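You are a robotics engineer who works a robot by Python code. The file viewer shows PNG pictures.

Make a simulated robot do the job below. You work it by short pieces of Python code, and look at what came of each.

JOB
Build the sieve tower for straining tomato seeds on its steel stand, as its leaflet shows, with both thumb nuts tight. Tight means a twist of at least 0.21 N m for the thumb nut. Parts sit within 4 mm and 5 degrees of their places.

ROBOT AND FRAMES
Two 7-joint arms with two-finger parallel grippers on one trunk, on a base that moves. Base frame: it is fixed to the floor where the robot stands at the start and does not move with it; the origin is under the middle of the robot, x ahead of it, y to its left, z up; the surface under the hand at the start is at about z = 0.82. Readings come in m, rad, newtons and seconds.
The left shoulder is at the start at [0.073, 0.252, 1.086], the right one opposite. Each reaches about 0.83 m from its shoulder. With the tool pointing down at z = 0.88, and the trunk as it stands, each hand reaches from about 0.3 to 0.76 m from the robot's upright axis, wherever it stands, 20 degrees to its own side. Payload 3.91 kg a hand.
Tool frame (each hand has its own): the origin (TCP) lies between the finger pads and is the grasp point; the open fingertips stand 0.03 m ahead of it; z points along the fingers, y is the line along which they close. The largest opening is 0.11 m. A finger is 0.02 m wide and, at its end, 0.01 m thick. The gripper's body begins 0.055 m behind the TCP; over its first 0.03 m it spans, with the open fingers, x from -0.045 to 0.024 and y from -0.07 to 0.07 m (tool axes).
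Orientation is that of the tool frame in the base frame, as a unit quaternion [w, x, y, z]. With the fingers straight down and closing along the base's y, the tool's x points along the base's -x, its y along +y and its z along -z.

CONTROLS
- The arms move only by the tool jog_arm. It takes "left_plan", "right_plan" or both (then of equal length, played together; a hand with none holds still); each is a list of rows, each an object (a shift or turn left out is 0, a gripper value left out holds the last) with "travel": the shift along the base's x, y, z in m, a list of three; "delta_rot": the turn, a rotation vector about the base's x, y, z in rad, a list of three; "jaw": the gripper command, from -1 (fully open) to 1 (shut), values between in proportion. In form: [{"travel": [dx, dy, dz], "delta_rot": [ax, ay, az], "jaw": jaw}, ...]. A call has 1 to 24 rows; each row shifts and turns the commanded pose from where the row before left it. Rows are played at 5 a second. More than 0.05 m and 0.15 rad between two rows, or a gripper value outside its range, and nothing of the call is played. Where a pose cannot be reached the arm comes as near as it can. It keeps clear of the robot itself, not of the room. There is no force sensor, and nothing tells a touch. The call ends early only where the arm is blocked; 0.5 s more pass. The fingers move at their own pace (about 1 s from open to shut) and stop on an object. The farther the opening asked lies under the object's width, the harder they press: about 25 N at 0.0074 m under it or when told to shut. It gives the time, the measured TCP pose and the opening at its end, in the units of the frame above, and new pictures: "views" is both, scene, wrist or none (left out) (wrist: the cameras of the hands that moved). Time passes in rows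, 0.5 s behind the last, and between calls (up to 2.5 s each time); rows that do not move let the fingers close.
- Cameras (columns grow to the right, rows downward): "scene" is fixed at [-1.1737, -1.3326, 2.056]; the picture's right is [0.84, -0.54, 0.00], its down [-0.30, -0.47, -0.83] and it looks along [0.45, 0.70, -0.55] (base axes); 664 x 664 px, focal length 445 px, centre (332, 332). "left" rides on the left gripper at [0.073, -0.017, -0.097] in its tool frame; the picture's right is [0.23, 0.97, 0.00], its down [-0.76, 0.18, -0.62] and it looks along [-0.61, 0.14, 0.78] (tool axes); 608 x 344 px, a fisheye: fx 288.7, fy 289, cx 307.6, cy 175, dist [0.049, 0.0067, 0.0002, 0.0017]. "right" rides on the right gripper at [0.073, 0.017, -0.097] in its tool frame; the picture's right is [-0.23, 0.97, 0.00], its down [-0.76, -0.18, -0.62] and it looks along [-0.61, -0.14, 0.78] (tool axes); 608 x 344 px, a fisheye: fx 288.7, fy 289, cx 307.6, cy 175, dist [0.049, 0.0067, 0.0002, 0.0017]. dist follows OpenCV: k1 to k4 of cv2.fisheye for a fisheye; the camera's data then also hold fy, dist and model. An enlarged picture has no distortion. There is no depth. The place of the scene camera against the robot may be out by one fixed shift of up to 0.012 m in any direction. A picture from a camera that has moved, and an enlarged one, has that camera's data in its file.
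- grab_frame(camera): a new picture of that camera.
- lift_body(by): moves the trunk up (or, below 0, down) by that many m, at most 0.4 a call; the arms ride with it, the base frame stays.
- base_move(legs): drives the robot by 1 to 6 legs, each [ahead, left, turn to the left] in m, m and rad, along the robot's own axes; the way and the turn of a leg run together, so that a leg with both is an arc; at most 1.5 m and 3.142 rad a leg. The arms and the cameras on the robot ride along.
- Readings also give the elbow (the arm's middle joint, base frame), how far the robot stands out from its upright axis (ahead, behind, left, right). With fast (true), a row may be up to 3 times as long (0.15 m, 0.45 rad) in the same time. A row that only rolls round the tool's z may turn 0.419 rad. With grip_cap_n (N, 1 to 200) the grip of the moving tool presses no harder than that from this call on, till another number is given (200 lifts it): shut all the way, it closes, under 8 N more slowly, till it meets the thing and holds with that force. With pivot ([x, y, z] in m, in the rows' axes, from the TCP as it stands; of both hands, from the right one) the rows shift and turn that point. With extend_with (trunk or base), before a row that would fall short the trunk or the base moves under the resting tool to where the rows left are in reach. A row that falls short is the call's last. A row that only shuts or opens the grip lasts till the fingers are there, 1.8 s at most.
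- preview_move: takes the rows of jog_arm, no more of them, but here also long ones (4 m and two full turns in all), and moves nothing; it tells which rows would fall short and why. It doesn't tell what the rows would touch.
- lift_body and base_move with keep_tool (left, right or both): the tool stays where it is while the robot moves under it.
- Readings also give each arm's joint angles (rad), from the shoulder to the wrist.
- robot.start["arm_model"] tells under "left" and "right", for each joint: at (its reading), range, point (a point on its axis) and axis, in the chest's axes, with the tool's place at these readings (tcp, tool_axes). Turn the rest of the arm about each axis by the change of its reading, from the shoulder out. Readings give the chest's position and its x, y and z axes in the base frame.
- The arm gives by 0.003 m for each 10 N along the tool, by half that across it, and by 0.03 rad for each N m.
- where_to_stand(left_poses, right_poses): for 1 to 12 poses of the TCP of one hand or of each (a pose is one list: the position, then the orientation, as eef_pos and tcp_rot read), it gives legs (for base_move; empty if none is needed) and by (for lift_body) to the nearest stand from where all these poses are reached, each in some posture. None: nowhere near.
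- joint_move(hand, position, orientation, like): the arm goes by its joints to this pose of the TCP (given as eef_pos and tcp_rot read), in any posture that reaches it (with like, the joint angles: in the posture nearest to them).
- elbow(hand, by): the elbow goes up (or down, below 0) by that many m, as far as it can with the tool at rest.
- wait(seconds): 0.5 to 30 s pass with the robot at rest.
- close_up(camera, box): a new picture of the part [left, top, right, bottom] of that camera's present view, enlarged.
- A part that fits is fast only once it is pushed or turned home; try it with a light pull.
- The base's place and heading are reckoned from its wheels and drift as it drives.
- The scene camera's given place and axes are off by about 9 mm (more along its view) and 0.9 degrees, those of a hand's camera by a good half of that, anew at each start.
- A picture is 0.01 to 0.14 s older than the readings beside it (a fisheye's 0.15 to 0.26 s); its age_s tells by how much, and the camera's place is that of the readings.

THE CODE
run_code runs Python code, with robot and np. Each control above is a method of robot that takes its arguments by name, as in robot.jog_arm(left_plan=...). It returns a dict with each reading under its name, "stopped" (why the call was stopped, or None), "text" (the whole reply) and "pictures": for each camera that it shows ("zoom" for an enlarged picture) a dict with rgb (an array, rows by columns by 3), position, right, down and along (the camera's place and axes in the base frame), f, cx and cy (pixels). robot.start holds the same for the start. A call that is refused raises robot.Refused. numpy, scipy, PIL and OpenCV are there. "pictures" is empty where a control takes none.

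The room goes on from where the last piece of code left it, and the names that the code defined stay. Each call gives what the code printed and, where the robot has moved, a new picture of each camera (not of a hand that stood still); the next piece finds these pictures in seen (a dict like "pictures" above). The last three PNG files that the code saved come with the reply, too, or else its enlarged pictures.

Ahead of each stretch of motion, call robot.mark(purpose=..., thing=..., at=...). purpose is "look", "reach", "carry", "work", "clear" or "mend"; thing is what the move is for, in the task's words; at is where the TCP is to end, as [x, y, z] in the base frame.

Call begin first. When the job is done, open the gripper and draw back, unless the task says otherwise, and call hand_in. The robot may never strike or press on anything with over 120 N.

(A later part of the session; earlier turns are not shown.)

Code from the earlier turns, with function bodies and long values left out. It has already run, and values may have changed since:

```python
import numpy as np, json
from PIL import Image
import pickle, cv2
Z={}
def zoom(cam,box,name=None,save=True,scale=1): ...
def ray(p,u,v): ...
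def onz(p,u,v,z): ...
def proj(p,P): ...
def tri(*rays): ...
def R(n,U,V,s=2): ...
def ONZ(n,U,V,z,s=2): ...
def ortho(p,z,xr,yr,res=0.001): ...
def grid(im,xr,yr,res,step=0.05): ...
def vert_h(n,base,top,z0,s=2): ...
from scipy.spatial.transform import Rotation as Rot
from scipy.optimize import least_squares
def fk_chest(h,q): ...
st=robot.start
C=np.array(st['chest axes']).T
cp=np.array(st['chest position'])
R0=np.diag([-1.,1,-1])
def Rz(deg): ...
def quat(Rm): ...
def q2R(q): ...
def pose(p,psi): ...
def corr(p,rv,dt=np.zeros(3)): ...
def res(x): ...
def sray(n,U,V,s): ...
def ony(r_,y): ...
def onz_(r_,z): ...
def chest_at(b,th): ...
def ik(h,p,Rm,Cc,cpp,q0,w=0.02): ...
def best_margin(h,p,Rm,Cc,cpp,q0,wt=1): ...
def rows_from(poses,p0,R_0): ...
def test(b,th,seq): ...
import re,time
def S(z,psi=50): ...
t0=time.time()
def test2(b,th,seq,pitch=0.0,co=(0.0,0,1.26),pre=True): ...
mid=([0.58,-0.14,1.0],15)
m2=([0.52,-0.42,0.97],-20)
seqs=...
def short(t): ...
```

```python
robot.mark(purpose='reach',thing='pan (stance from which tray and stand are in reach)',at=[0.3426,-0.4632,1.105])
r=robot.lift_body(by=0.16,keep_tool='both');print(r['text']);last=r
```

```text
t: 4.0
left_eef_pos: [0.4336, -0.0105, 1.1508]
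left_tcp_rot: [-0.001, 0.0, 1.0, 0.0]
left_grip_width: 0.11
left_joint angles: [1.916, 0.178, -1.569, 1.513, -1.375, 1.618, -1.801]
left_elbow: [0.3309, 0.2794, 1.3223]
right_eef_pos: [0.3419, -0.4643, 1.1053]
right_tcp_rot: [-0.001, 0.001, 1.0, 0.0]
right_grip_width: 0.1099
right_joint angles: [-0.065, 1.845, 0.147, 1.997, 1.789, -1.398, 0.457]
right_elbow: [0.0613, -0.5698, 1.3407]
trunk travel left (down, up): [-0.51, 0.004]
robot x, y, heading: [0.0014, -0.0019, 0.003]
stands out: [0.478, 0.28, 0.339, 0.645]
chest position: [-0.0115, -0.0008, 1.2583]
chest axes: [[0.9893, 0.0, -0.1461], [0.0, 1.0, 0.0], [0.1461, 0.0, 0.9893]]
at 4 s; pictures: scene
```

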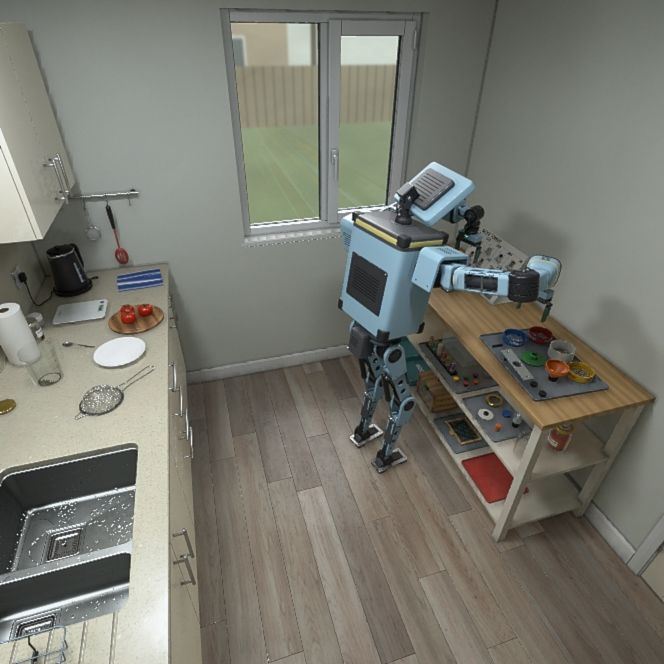

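```python
p=zoom('scene',[435,195,505,265],'s1h',scale=2)
p=zoom('scene',[335,260,485,480],'s1legs',scale=1.5)
def test3(b,th,seq,r=None):
    r=r or last
    M=Rz(th).T
    seq=[(r['right_eef_pos'],0)]+list(seq)
    ps=[(M@(np.array(p)-np.array([b[0],b[1],0])),M@Rz(psi)@R0) for p,psi in seq]
    return robot.preview_move(right_plan=rows_from(ps,np.array(r['right_eef_pos']),q2R(r['right_tcp_rot'])))['text']
for b,th in[((0.12,0.02),30),((0.13,0.03),25),((0.14,0.05),20),((0.12,0.0),33)]:
    for k,s in seqs.items():
        try: print('UP',b,th,k,short(test3(b,th,s)))
        except Exception as e: print(e)
```

```text
UP (0.12, 0.02) 30 pan : row 5, 6, 7, 8, 11 (row 5: joint 1, 2 at its end ; short by 0.152 m and 0.244 rad; another posture
UP (0.12, 0.02) 30 nut : row 4, 5, 12, 13 (row 4: joint 1, 2 at its end ; short by 0.147 m and 0.227 rad; the last pose is 
UP (0.12, 0.02) 30 bar : row 4, 5, 12, 13 (row 4: joint 1, 2 at its end ; short by 0.147 m and 0.227 rad; another posture o
UP (0.13, 0.03) 25 pan : row 5, 6, 7, 8, 11 (row 5: joint 1, 2 at its end ; short by 0.179 m and 0.279 rad; the last pose i
UP (0.13, 0.03) 25 nut : row 4, 5, 12, 13 (row 4: joint 1, 2 at its end ; short by 0.175 m and 0.279 rad; the last pose is 
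UP (0.13, 0.03) 25 bar : row 4, 5, 12, 13 (row 4: joint 1, 2 at its end ; short by 0.175 m and 0.279 rad; the last pose is 
UP (0.14, 0.05) 20 pan : row 5, 6, 7, 8, 11 (row 5: joint 1, 2 at its end ; short by 0.199 m and 0.332 rad; the last pose i
UP (0.14, 0.05) 20 nut : row 4, 5, 12, 13 (row 4: joint 1, 2 at its end ; short by 0.197 m and 0.314 rad; no clear posture 
UP (0.14, 0.05) 20 bar : row 4, 5, 12, 13 (row 4: joint 1, 2 at its end ; short by 0.197 m and 0.314 rad; the last pose is 
UP (0.12, 0.0) 33 pan : row 1, 2 (row 1: joint 2, 4 at its end ; short by 0.127 m and 0.175 rad; another posture of the ar
UP (0.12, 0.0) 33 nut : row 1, 2, 12, 13 (row 1: joint 2, 4 at its end ; short by 0.127 m and 0.175 rad; the last pose is 
UP (0.12, 0.0) 33 bar : row 1, 2 (row 1: joint 2, 4 at its end ; short by 0.127 m and 0.175 rad; another posture of the ar
at 4 s; pictures: scene, s1h.png, s1legs.png
```

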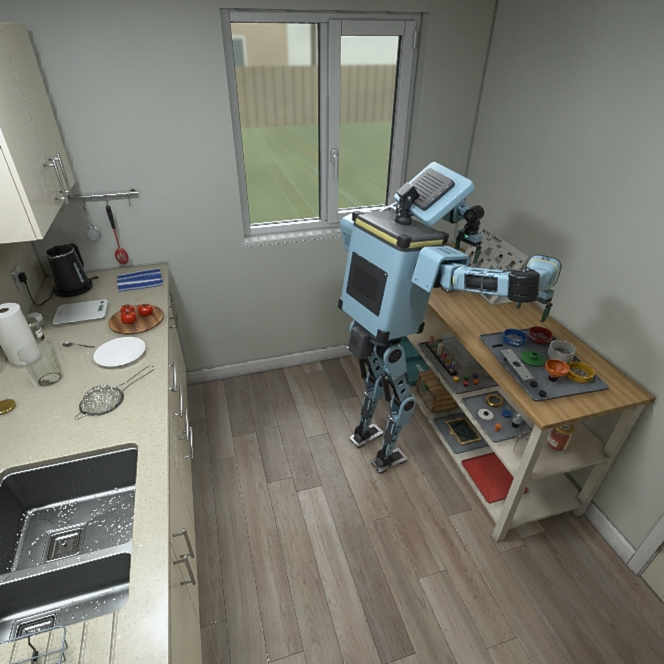

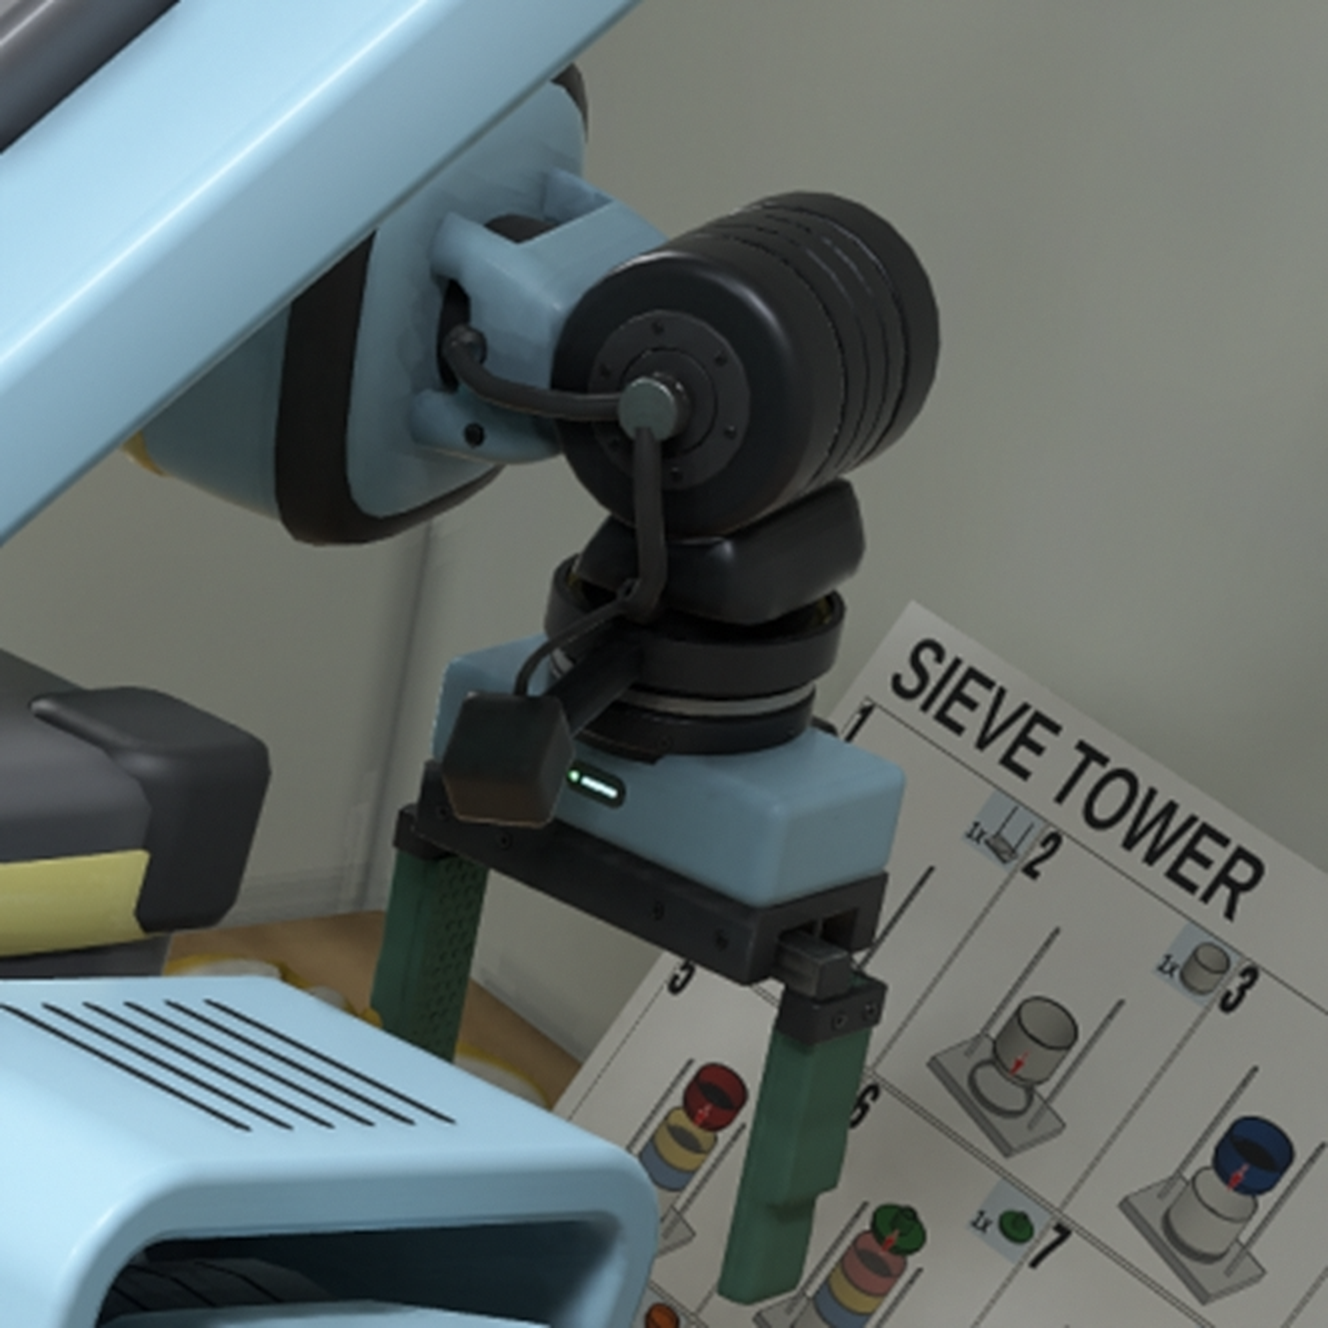

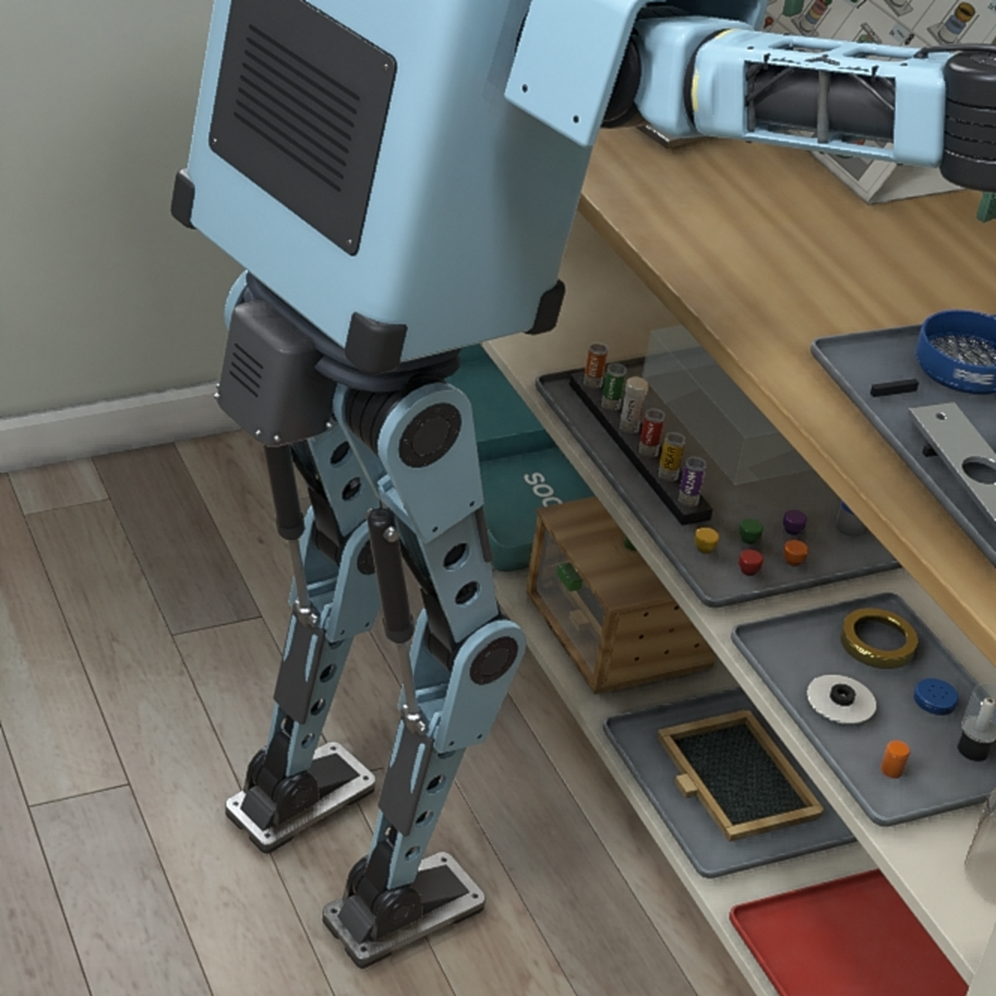

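```python
for y in(-0.13,-0.15):
    print(y,'knee',ony(sray('s1legs',497,662,1.5),y),ony(sray('s1legs',525,655,1.5),y),'torso corner',ony(sray('s1legs',550,305,1.5),y-0.04))
def circ_pts(c,r,n=72,a0=0,a1=360):
    a=np.radians(np.linspace(a0,a1,n,endpoint=(a1-a0<360)))
    return np.stack([c[0]+r*np.cos(a),c[1]+r*np.sin(a),np.full(n,c[2])],1)
def fit_circle_z(n,pts,z,s=2):
    P=np.array([ONZ(n,U,V,z,s)[:2] for U,V in pts])
    A=np.c_[2*P,np.ones(len(P))];x=np.linalg.lstsq(A,(P**2).sum(1),rcond=None)[0]
    r=np.sqrt(x[2]+x[0]**2+x[1]**2)
    return np.array([x[0],x[1],z]),r,np.abs(np.linalg.norm(P-x[:2],axis=1)-r).max()
print('pan',fit_circle_z('r0c',[(122,712),(331,872),(541,712),(331,561),(180,824),(485,822)],0.88))
print('red',fit_circle_z('r0c',[(691,700),(870,842),(1096,670),(915,541)],0.8584))
print('blue',fit_circle_z('r0b',[(666,950),(860,1114),(1131,865),(935,701),(760,775)],0.8584))
print('lid',fit_circle_z('r0b',[(40,815),(260,606),(479,818),(262,1023)],0.835))
print('neck',fit_circle_z('r0b',[(182,868),(258,939),(333,872),(258,803)],0.855))
print('funnel',fit_circle_z('r0a',[(425,970),(600,821),(852,1060),(690,1197)],0.89))
print('ring',fit_circle_z('l0a',[(675,510),(520,390),(288,560),(612,621),(400,421)],0.837))
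zoom('right',[150,120,260,215],'r1y',scale=2)
```

```text
-0.13 knee [ 0.0873 -0.13    0.4035] [ 0.1314 -0.13    0.3923] torso corner [ 0.0399 -0.17    0.9428]
-0.15 knee [ 0.0662 -0.15    0.431 ] [ 0.1096 -0.15    0.42  ] torso corner [ 0.0189 -0.19    0.9619]
pan (array([ 0.5497, -0.5464,  0.88  ]), np.float64(0.051898764446419436), np.float64(0.000901189210950705))
red (array([ 0.5931, -0.4078,  0.8584]), np.float64(0.052334930672585454), np.float64(5.933364075884351e-05))
blue (array([ 0.4739, -0.3578,  0.8584]), np.float64(0.052067712711084305), np.float64(0.0003076588536535599))
lid (array([ 0.4285, -0.4975,  0.835 ]), np.float64(0.0519414391497378), np.float64(0.00022009890731664733))
neck (array([ 0.4293, -0.4978,  0.855 ]), np.float64(0.016946646394151582), np.float64(0.00022565356569385214))
funnel (array([ 0.3911, -0.6286,  0.89  ]), np.float64(0.04534078795332787), np.float64(3.956930711063872e-05))
ring (array([0.6124, 0.2415, 0.837 ]), np.float64(0.05384192173372462), np.float64(0.0004192750919941243))
at 4 s; pictures: r1y.png
```

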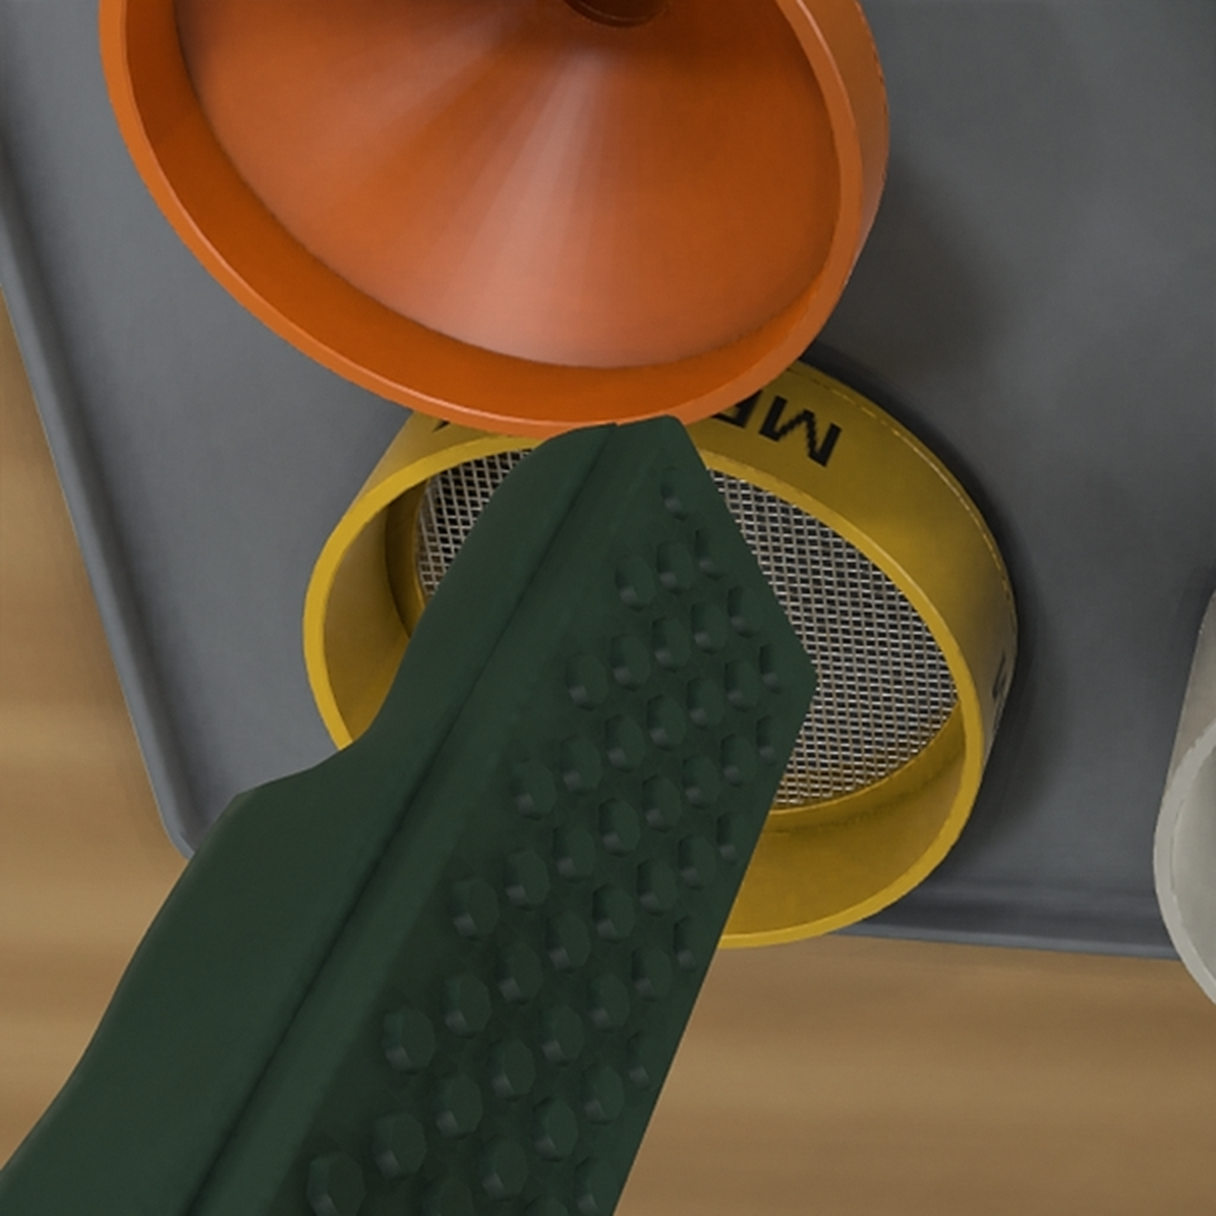

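```python
print('yellow',fit_circle_z('r1y',[(303,630),(340,750),(750,947),(981,750),(880,540),(420,447)],0.8584))
def chest(r): return np.array(r['chest axes']).T,np.array(r['chest position'])
Cc,cpp=chest(last)
for q0 in ([0.9,0.7,0,1.0,0,0.5,0],[0.9,0.9,-0.8,0.8,1,-1.2,0],[0.9,0.9,-1.2,0.8,1.4,-1.2,0]):
    q,e,el=ik('right',np.array([0.54,-0.535,0.99]),Rz(-55)@R0,Cc,cpp,np.array(q0));print(q,e,el)
print(last['right_joint angles'])
```

```text
yellow (array([ 0.5004, -0.6701,  0.8584]), np.float64(0.052829457195358955), np.float64(0.0006952567162831144))
[ 1.1117  0.4656  0.1514  0.8612  0.1359 -1.8908  0.5312] 4.42234937548769e-07 [ 0.268  -0.4062  1.1116]
[ 1.2265  0.7893 -0.7132  0.8612  0.9907 -1.6949  0.846 ] 1.7639775653799094e-07 [ 0.238  -0.4752  1.1583]
[ 1.3763  0.8674 -1.1167  0.8612  1.2826 -1.5696  0.9041] 1.8399068677657327e-07 [ 0.235  -0.4891  1.1889]
[-0.065, 1.845, 0.147, 1.997, 1.789, -1.398, 0.457]
at 4 s; pictures: none, as the robot has not moved
```

```python
qa=np.array(last['right_joint angles']);qb=np.array([1.2265,0.7893,-0.7132,0.8612,0.9907,-1.6949,0.846])
zs=[]
for t in np.linspace(0,1,9):
    p,Rm,_=fk_chest('right',qa+(qb-qa)*t);zs.append((Cc@p+cpp)[2]);print(Cc@p+cpp,(Cc@Rm)[:,2])
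zoom('right',[120,0,290,130],'r1a',save=False);zoom('right',[260,0,440,160],'r1b',save=False);zoom('right',[235,120,425,230],'r1c',save=False)
zoom('right',[340,70,500,230],'r1f',save=False)
RD={}
for n in ['r1a','r1b','r1c','r1f','r1y']: RD[n]=last
for n in ['r0a','r0b','r0c','l0a','l0b']: RD[n]=st
if min(zs)>0.97:
    robot.mark(purpose='reach',thing='pan',at=[0.54,-0.535,0.99])
    r=robot.joint_move(hand='right',position=[0.54,-0.535,0.99],orientation=quat(Rz(-55)@R0),like=[float(x) for x in qb]);print(r['text']);last=r
```

```text
[ 0.3423 -0.4643  1.1046] [-0.0014  0.0007 -1.0001]
[ 0.3598 -0.5217  1.1014] [ 0.0861  0.0102 -0.9963]
[ 0.3721 -0.5677  1.0851] [ 0.1379  0.0223 -0.9903]
[ 0.3857 -0.598   1.0586] [ 0.1585  0.0401 -0.9866]
[ 0.4051 -0.6109  1.0279] [ 0.1533  0.0613 -0.9863]
[ 0.432  -0.6073  0.9999] [ 0.128   0.0783 -0.9887]
[ 0.4653 -0.5903  0.9813] [ 0.0887  0.0806 -0.9929]
[ 0.5024 -0.5646  0.977 ] [ 0.043   0.0571 -0.9975]
[ 0.54  -0.535  0.99 ] [-0.      0.     -1.0001]
t: 7.5
left_eef_pos: [0.4316, -0.0103, 1.1529]
left_tcp_rot: [0.0, 0.0, 1.0, 0.0]
left_grip_width: 0.11
left_joint angles: [1.909, 0.176, -1.573, 1.51, -1.377, 1.616, -1.805]
left_elbow: [0.3314, 0.2818, 1.3226]
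right_eef_pos: [0.5399, -0.5355, 0.9903]
right_tcp_rot: [-0.001, 0.462, 0.887, 0.001]
right_grip_width: 0.1099
right_joint angles: [1.213, 0.766, -0.665, 0.833, 0.946, -1.702, 0.822]
right_elbow: [0.2386, -0.4718, 1.1561]
trunk travel left (down, up): [-0.51, 0.004]
robot x, y, heading: [0.0014, -0.0019, 0.003]
stands out: [0.604, 0.28, 0.339, 0.588]
chest position: [-0.0135, 0.0, 1.2599]
chest axes: [[0.9904, 0.0, -0.1382], [0.0, 1.0, 0.0001], [0.1382, -0.0001, 0.9904]]
at 7 s; pictures: scene, right, 096_zoom.png, 097_zoom.png, 098_zoom.png
```

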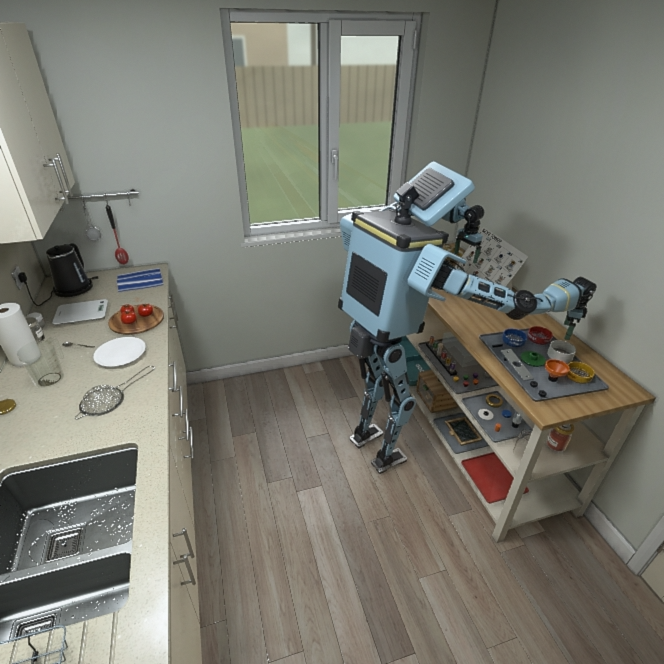

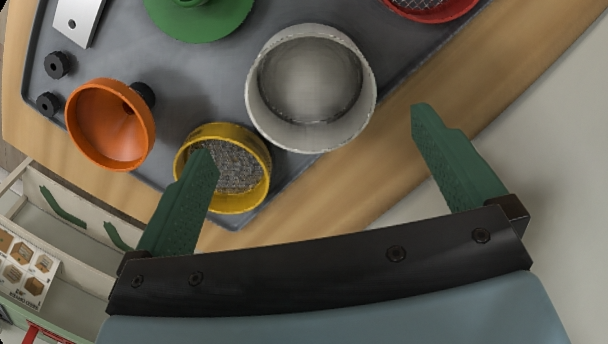

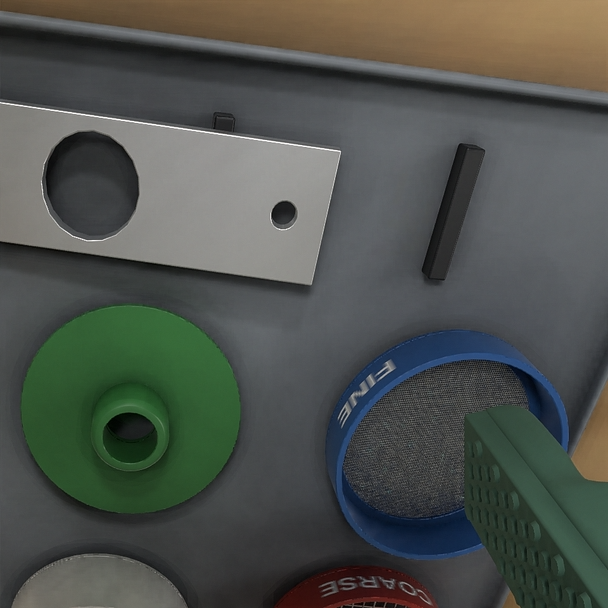

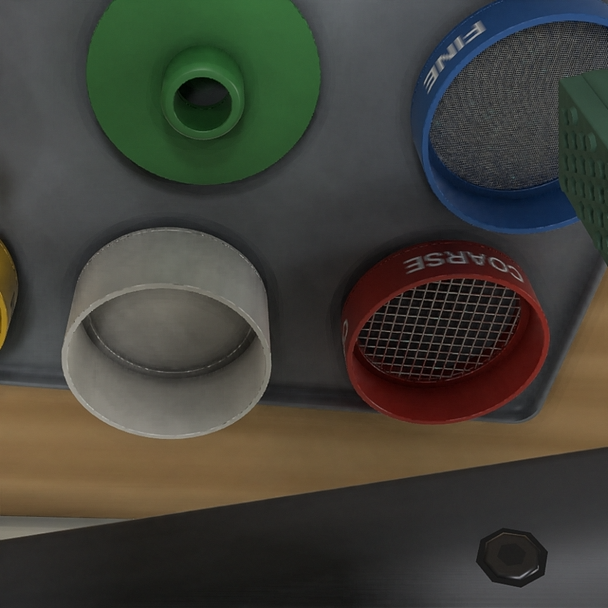

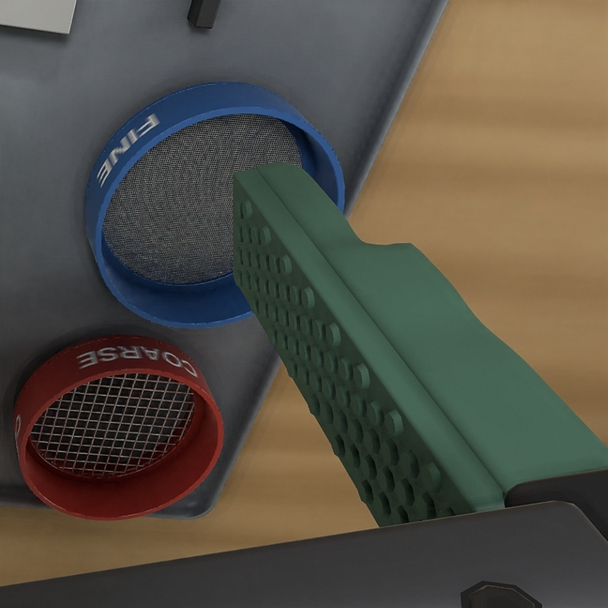

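```python
def zz(cam,box,name,save=True,scale=2):
    p=zoom(cam,box,name,save,scale);RD[name]=last;return p
zz('right',[225,0,395,170],'r2a');zz('right',[25,0,175,180],'r2b');zz('right',[140,0,300,230],'r2c')
def test3(b,th,seq,r=None):
    r=r or last
    M=Rz(th).T
    ps=[(M@(np.array(r['right_eef_pos'])-np.array([b[0],b[1],0])),M@q2R(r['right_tcp_rot']))]+[(M@(np.array(p)-np.array([b[0],b[1],0])),M@Rz(psi)@R0) for p,psi in seq]
    return robot.preview_move(right_plan=rows_from(ps,np.array(r['right_eef_pos']),q2R(r['right_tcp_rot'])))['text']
seqs={'pan':[([0.55,-0.546,0.895],-55),mid,S(1.0),S(0.9),S(1.0),mid,([0.5,-0.67,0.87],-55),mid,S(1.1)],
'nut':[m2,mid,S(1.02),mid,m2,([0.27,-0.655,0.94],-80),([0.27,-0.655,0.86],-80),([0.27,-0.655,0.94],-80),m2,mid,([0.62,0.32,1.06],50),([0.62,0.32,1.02],50)],
'bar':[m2,mid,S(1.02),mid,m2,([0.326,-0.488,0.93],-110),([0.326,-0.488,0.86],-110),([0.326,-0.488,0.93],-110),m2,mid,S(1.05,85),S(1.0,85)]}
for b,th in[((0.11,0.06),30),((0.10,0.05),35),((0.09,0.04),40),((0.12,0.08),25),((0.08,0.02),45)]:
    for k,s in seqs.items():
        try: print('UP',b,th,k,short(test3(b,th,s)))
        except Exception as e: print(e)
```

```text
UP (0.11, 0.06) 30 pan every row is in reach
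UP (0.11, 0.06) 30 nut every row is in reach
UP (0.11, 0.06) 30 bar every row is in reach
UP (0.1, 0.05) 35 pan every row is in reach
UP (0.1, 0.05) 35 nut every row is in reach
UP (0.1, 0.05) 35 bar every row is in reach
UP (0.09, 0.04) 40 pan every row is in reach
UP (0.09, 0.04) 40 nut every row is in reach
UP (0.09, 0.04) 40 bar every row is in reach
UP (0.12, 0.08) 25 pan every row is in reach
UP (0.12, 0.08) 25 nut : row 12, 13 (row 12: the arm would meet the other arm; short by 0.078 m and 0.105 rad; the last pos
UP (0.12, 0.08) 25 bar every row is in reach
UP (0.08, 0.02) 45 pan every row is in reach
UP (0.08, 0.02) 45 nut : row 7, 8, 9, 12, 13 (row 7: joint 2, 3 at its end ; short by 0.021 m and 0.052 rad; another postur
UP (0.08, 0.02) 45 bar every row is in reach
at 7 s; pictures: scene, r2a.png, r2b.png, r2c.png
```

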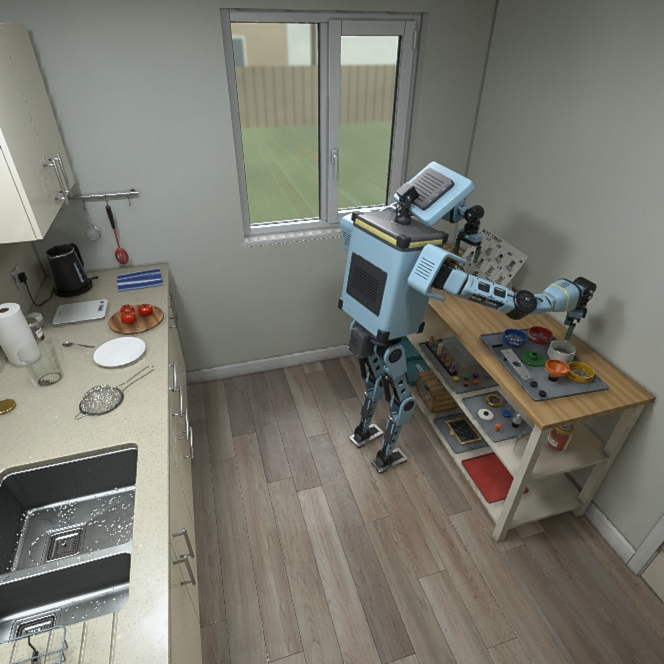

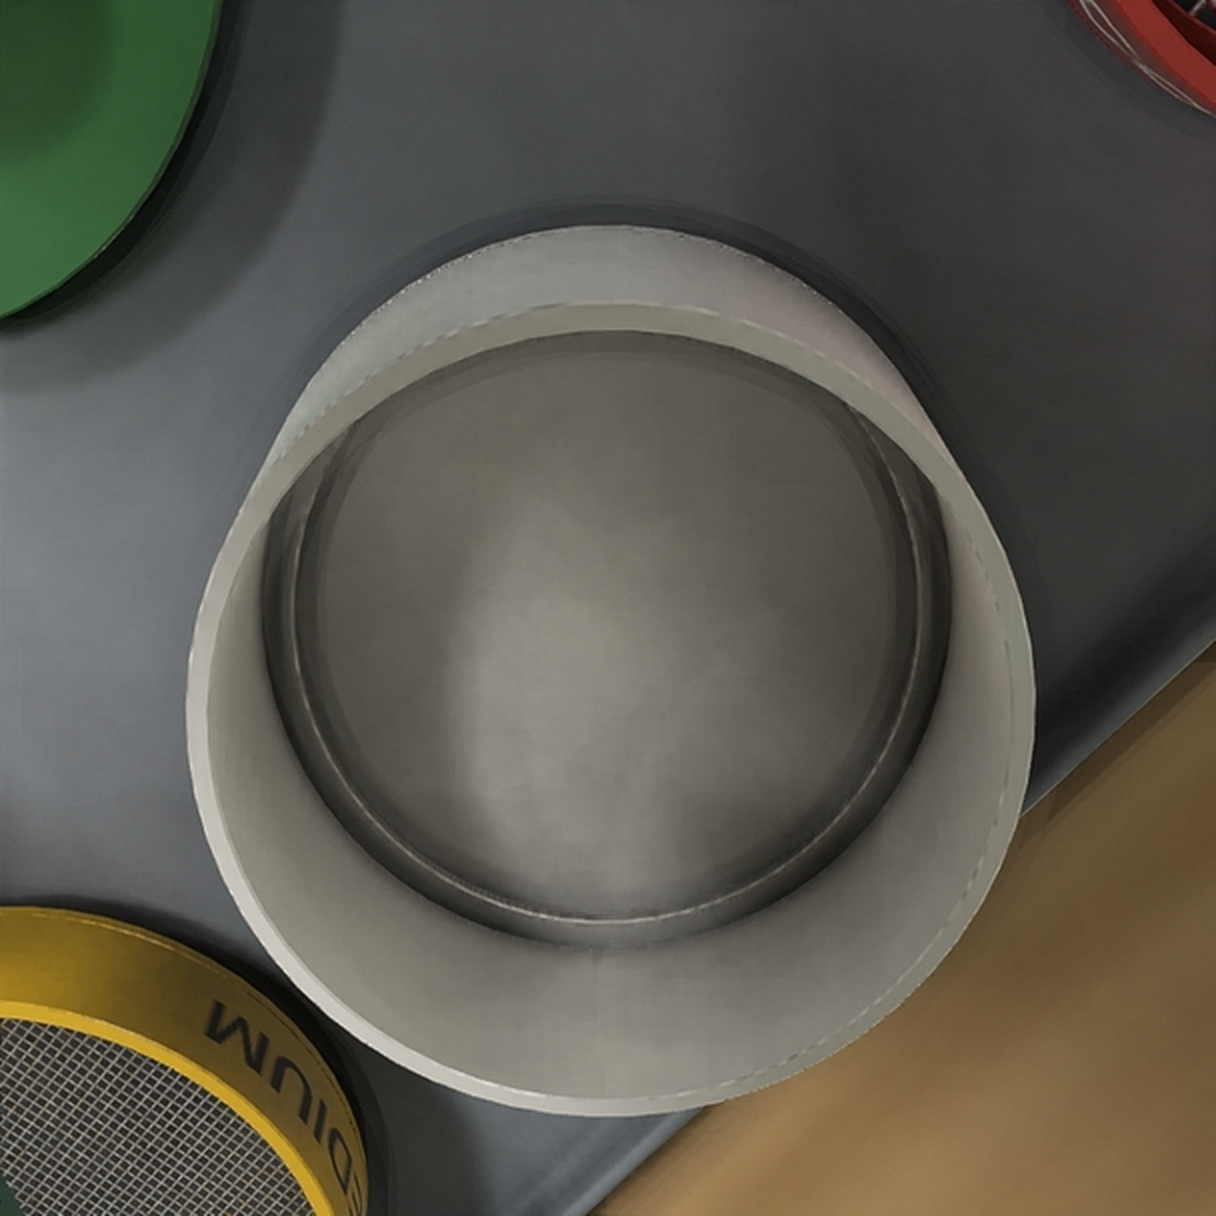

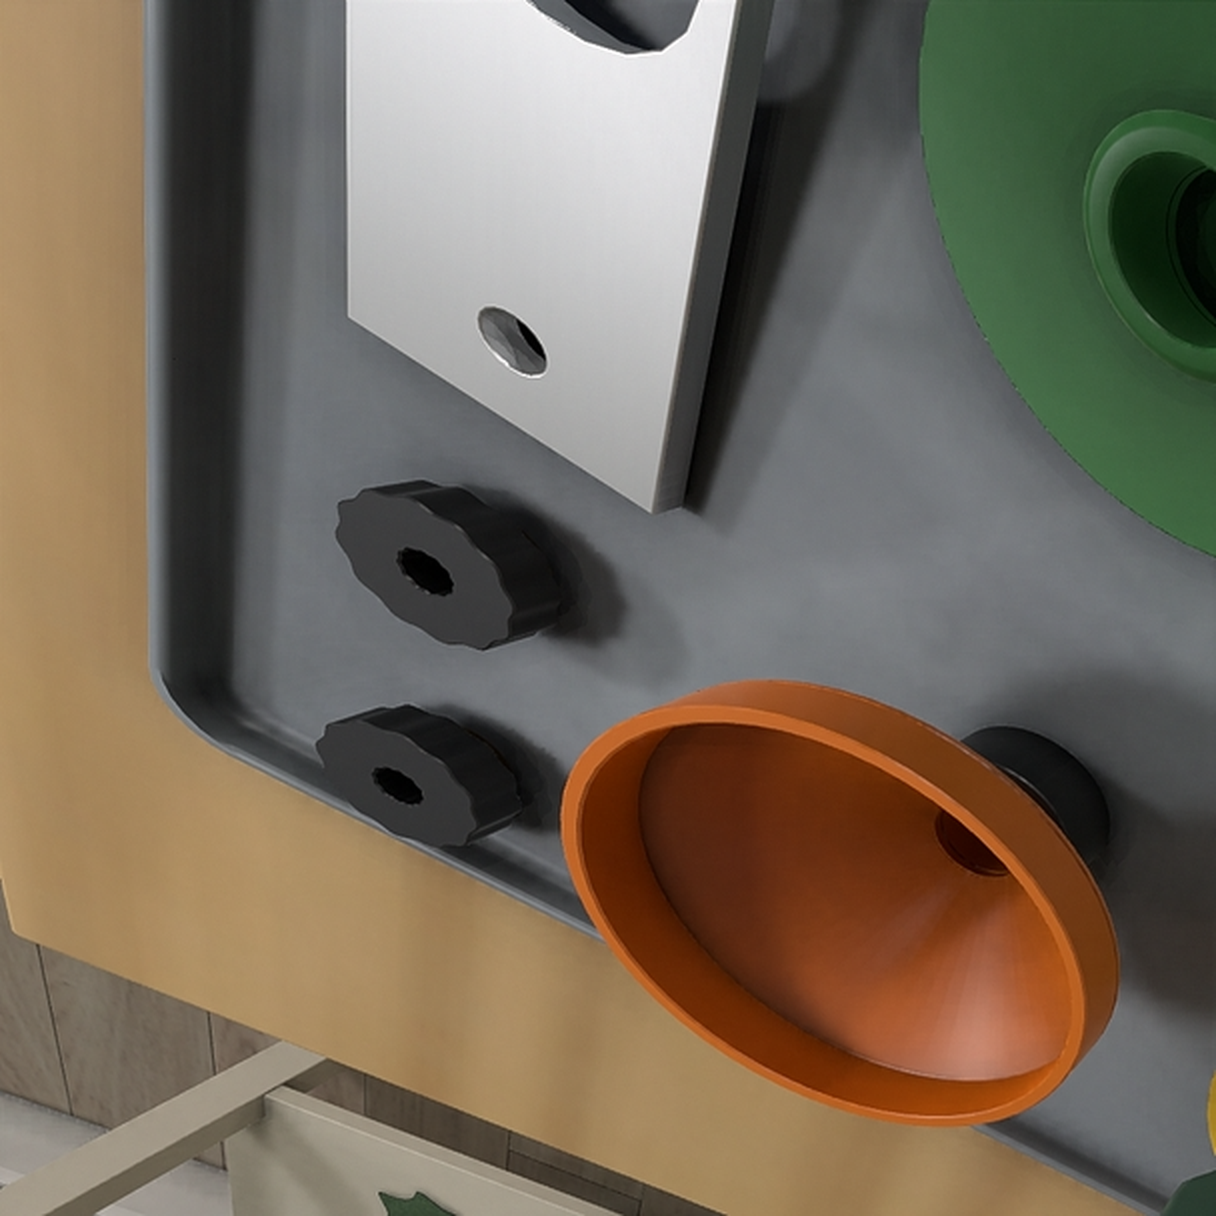

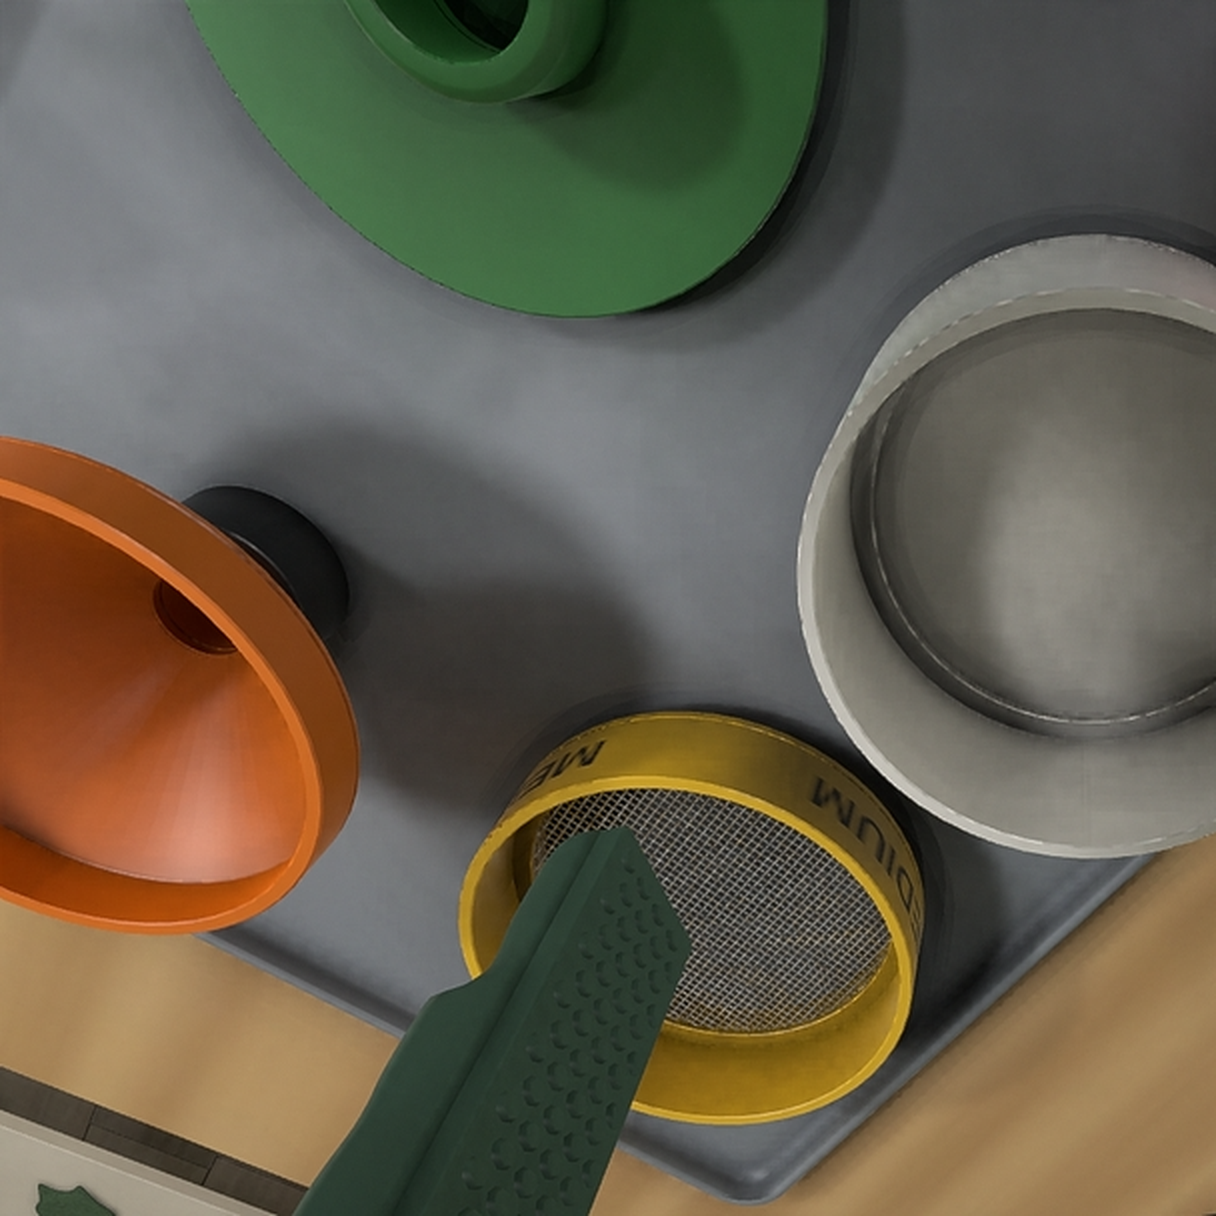

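```python
from scipy import ndimage as ndi
def camR(p):
    M=np.stack([p['right'],p['down'],p['along']],1);u,_,vt=np.linalg.svd(M);return u@vt
# nominal mounts
az=np.radians(13.17)
def nominal(h):
    s=1 if h=='right' else -1
    al=np.array([-0.624*np.cos(az),-s*0.624*np.sin(az),0]);al[2]=np.sqrt(1-al@al)
    ri=np.array([-s*np.sin(az),np.cos(az),0]);dn=np.cross(al,ri)
    return np.stack([ri,dn,al],1),np.array([0.075*np.cos(az),s*0.075*np.sin(az),-0.097])
NOM={h:nominal(h) for h in('left','right')}
for n in['r0a','r1a','r2a','l0a']:
    h='right' if n[0]=='r' else 'left';r=RD[n];Rt=q2R(r[h+'_tcp_rot'])
    print(n,Rot.from_matrix(Rt.T@camR(Z[n])@NOM[h][0].T).as_rotvec(),Rt.T@(Z[n]['position']-r[h+'_eef_pos']))
CAL={'left':np.zeros(6),'right':np.zeros(6)}
def hand_of(n): return 'right' if n[0]=='r' else 'left'
def toolpose(n):
    h=hand_of(n);Rt=camR(Z[n])@NOM[h][0].T
    return Rt,Z[n]['position']-Rt@NOM[h][1]
def cam(n,cal=None,frame='base'):
    h=hand_of(n);x=CAL[h] if cal is None else cal
    Rc=Rot.from_rotvec(x[:3]).as_matrix()@NOM[h][0];tc=NOM[h][1]+x[3:]
    if frame=='base':
        Rt,pt=toolpose(n);Rc=Rt@Rc;tc=pt+Rt@tc
    q=dict(Z[n]);q.update(position=tc,right=Rc[:,0],down=Rc[:,1],along=Rc[:,2]);return q
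def rays(p,uv):
    uv=np.atleast_2d(uv)
    d=np.outer((uv[:,0]-p['cx'])/p['f'],p['right'])+np.outer((uv[:,1]-p['cy'])/p['f'],p['down'])+p['along']
    return d/np.linalg.norm(d,axis=1)[:,None]
def plane_pts(p,uv,z):
    d=rays(p,uv);t=(z-p['position'][2])/d[:,2];return p['position']+d*t[:,None],t
def fitc(P):
    A=np.c_[2*P[:,:2],np.ones(len(P))];x=np.linalg.lstsq(A,(P[:,:2]**2).sum(1),rcond=None)[0]
    return x[:2],np.sqrt(x[2]+x[0]**2+x[1]**2)
def px(pts,s=2): return (np.array(pts,float)+.5)/s-.5
def edge_search(img,uv,nrm,w,sig=0.8):
    ts=np.arange(-w-1,w+1.01,0.25)
    tang=np.c_[-nrm[:,1],nrm[:,0]]
    g=0
    for o in(-1.5,0,1.5):
        X=uv[:,0,None]+nrm[:,0,None]*ts+o*tang[:,0,None];Y=uv[:,1,None]+nrm[:,1,None]*ts+o*tang[:,1,None]
        g=g+np.stack([ndi.map_coordinates(img[...,c].astype(float),[Y,X],order=1,mode='nearest') for c in range(3)],-1)/3
    dg=np.linalg.norm(ndi.gaussian_filter1d(g,sig*4,axis=1,order=1),axis=2)*4
    dg[:,:4]=0;dg[:,-4:]=0
    k=dg.argmax(1);ok=(k>4)&(k<len(ts)-5)&(uv>3).all(1)&(uv[:,0]<img.shape[1]-4)&(uv[:,1]<img.shape[0]-4)
    return uv+nrm*ts[k][:,None],dg.max(1),ok
def trace(n,z,init=None,c=None,r=None,w=2.5,thr=3,N=180,frame='base',s=2,tol=0.8,arc=None):
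    p=cam(n,frame=frame)
    if init is not None: c,r=fitc(plane_pts(p,px(init,s),z)[0])
    for it,ww in enumerate((w,min(w,2),1.5)):
        a=(0,360) if arc is None else arc
        P=circ_pts([c[0],c[1],z],r,N,*a);uv=proj(p,P);uv2=proj(p,circ_pts([c[0],c[1],z],r,N,a[0]+.1,a[1]+.1))
        t=uv2-uv;t/=np.linalg.norm(t,axis=1)[:,None];nr=np.c_[t[:,1],-t[:,0]]
        e,g,ok=edge_search(p['rgb'],uv,nr,ww);ok&=g>thr
        Q,d=plane_pts(p,e[ok],z)
        sol=least_squares(lambda x:(np.linalg.norm(Q[:,:2]-x[:2],axis=1)-x[2])/d*p['f'],[c[0],c[1],r],loss='cauchy',f_scale=0.5,x_scale=1e-3)
        c,r=sol.x[:2],sol.x[2]
    inl=np.abs(sol.fun)<tol
    return dict(n=n,uv=e[ok][inl],c=np.array([c[0],c[1],z]),r=r,rms=float(np.sqrt((sol.fun[inl]**2).mean())),k=int(inl.sum()))
def show(t): print(t['n'],t['c'],round(t['r'],5),'rms %.2f'%t['rms'],t['k'])
def overlay(n,name,uvs=(),s=2,col=None):
    im=cv2.resize(np.ascontiguousarray(Z[n]['rgb']),None,fx=s,fy=s,interpolation=cv2.INTER_CUBIC)
    cols=[(255,0,255),(0,255,255),(255,0,0),(0,255,0),(255,255,0)]
    for i,uv in enumerate(uvs):
        for u,v in np.atleast_2d(uv):
            if abs(u)<5000 and abs(v)<5000: cv2.circle(im,(int(round((u+.5)*s-.5)),int(round((v+.5)*s-.5))),1 if len(np.atleast_2d(uv))>8 else 3,cols[i%5],-1)
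    Image.fromarray(im).save(name+'.png')
OBS=[]
def add(key,t): show(t);OBS.append((key,t));return t
a=add('pan_i',trace('r0c',0.88,[(133,712),(331,865),(529,712),(331,574)]))
a2=add('pan_o',trace('r0c',0.88,[(122,712),(331,872),(541,712),(331,561),(180,824),(485,822)]))
b=add('pan_i',trace('r2a',0.88,[(208,712),(610,1099),(1011,700),(610,331)]))
b2=add('pan_o',trace('r2a',0.88,[(186,712),(610,1116),(1036,712),(610,302)]))
f1=add('fun_o',trace('r0a',0.89,[(425,970),(600,821),(852,1060),(690,1197)]))
f2=add('fun_o',trace('r2b',0.89,[(561,815),(700,705),(1086,1020),(960,1126),(760,1059)]))
y1=add('yel_o',trace('r1y',0.8584,[(303,630),(340,750),(750,947),(981,750),(880,540),(420,447)]))
y2=add('yel_o',trace('r2c',0.8584,[(459,925),(650,775),(916,980),(740,1124)]))
l1=add('lid_o',trace('r0b',0.835,[(40,815),(260,606),(479,818),(262,1023)]))
l2=add('lid_o',trace('r2c',0.835,[(190,5),(330,215),(580,317),(760,240),(824,30)]))
l3=add('lid_o',trace('r2b',0.835,[(926,5),(920,100),(1000,365),(1210,556)]))
overlay('r2a','ov1',[b['uv'],b2['uv']]);overlay('r2b','ov2',[f2['uv'],l3['uv']]);overlay('r0c','ov3',[a['uv'],a2['uv']])
```

```text
r0a [ 0.0005 -0.0026 -0.0016] [ 0.0742  0.0148 -0.0971]
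r1a [-0.0006 -0.0004 -0.0012] [ 0.0732  0.0161 -0.0963]
r2a [-0.0008  0.0014 -0.002 ] [ 0.0721  0.0169 -0.0965]
l0a [0.0012 0.0001 0.0014] [ 0.0719 -0.017  -0.0971]
r0c [ 0.5496 -0.546   0.88  ] 0.04886 rms 0.25 180
r0c [ 0.5497 -0.5461  0.88  ] 0.0519 rms 0.37 174
r2a [ 0.5481 -0.5489  0.88  ] 0.04826 rms 0.28 135
r2a [ 0.5482 -0.5489  0.88  ] 0.05116 rms 0.19 143
r0a [ 0.3912 -0.6289  0.89  ] 0.04553 rms 0.29 163
r2b [ 0.3838 -0.6318  0.89  ] 0.04434 rms 0.35 124
r1y [ 0.5011 -0.6703  0.8584] 0.05245 rms 0.32 126
r2c [ 0.497  -0.6745  0.8584] 0.05229 rms 0.32 154
r0b [ 0.4285 -0.4979  0.835 ] 0.05182 rms 0.33 170
r2c [ 0.4269 -0.5011  0.835 ] 0.05198 rms 0.30 79
r2b [ 0.4267 -0.5019  0.835 ] 0.05125 rms 0.15 53
at 7 s; pictures: ov1.png, ov2.png, ov3.png
```

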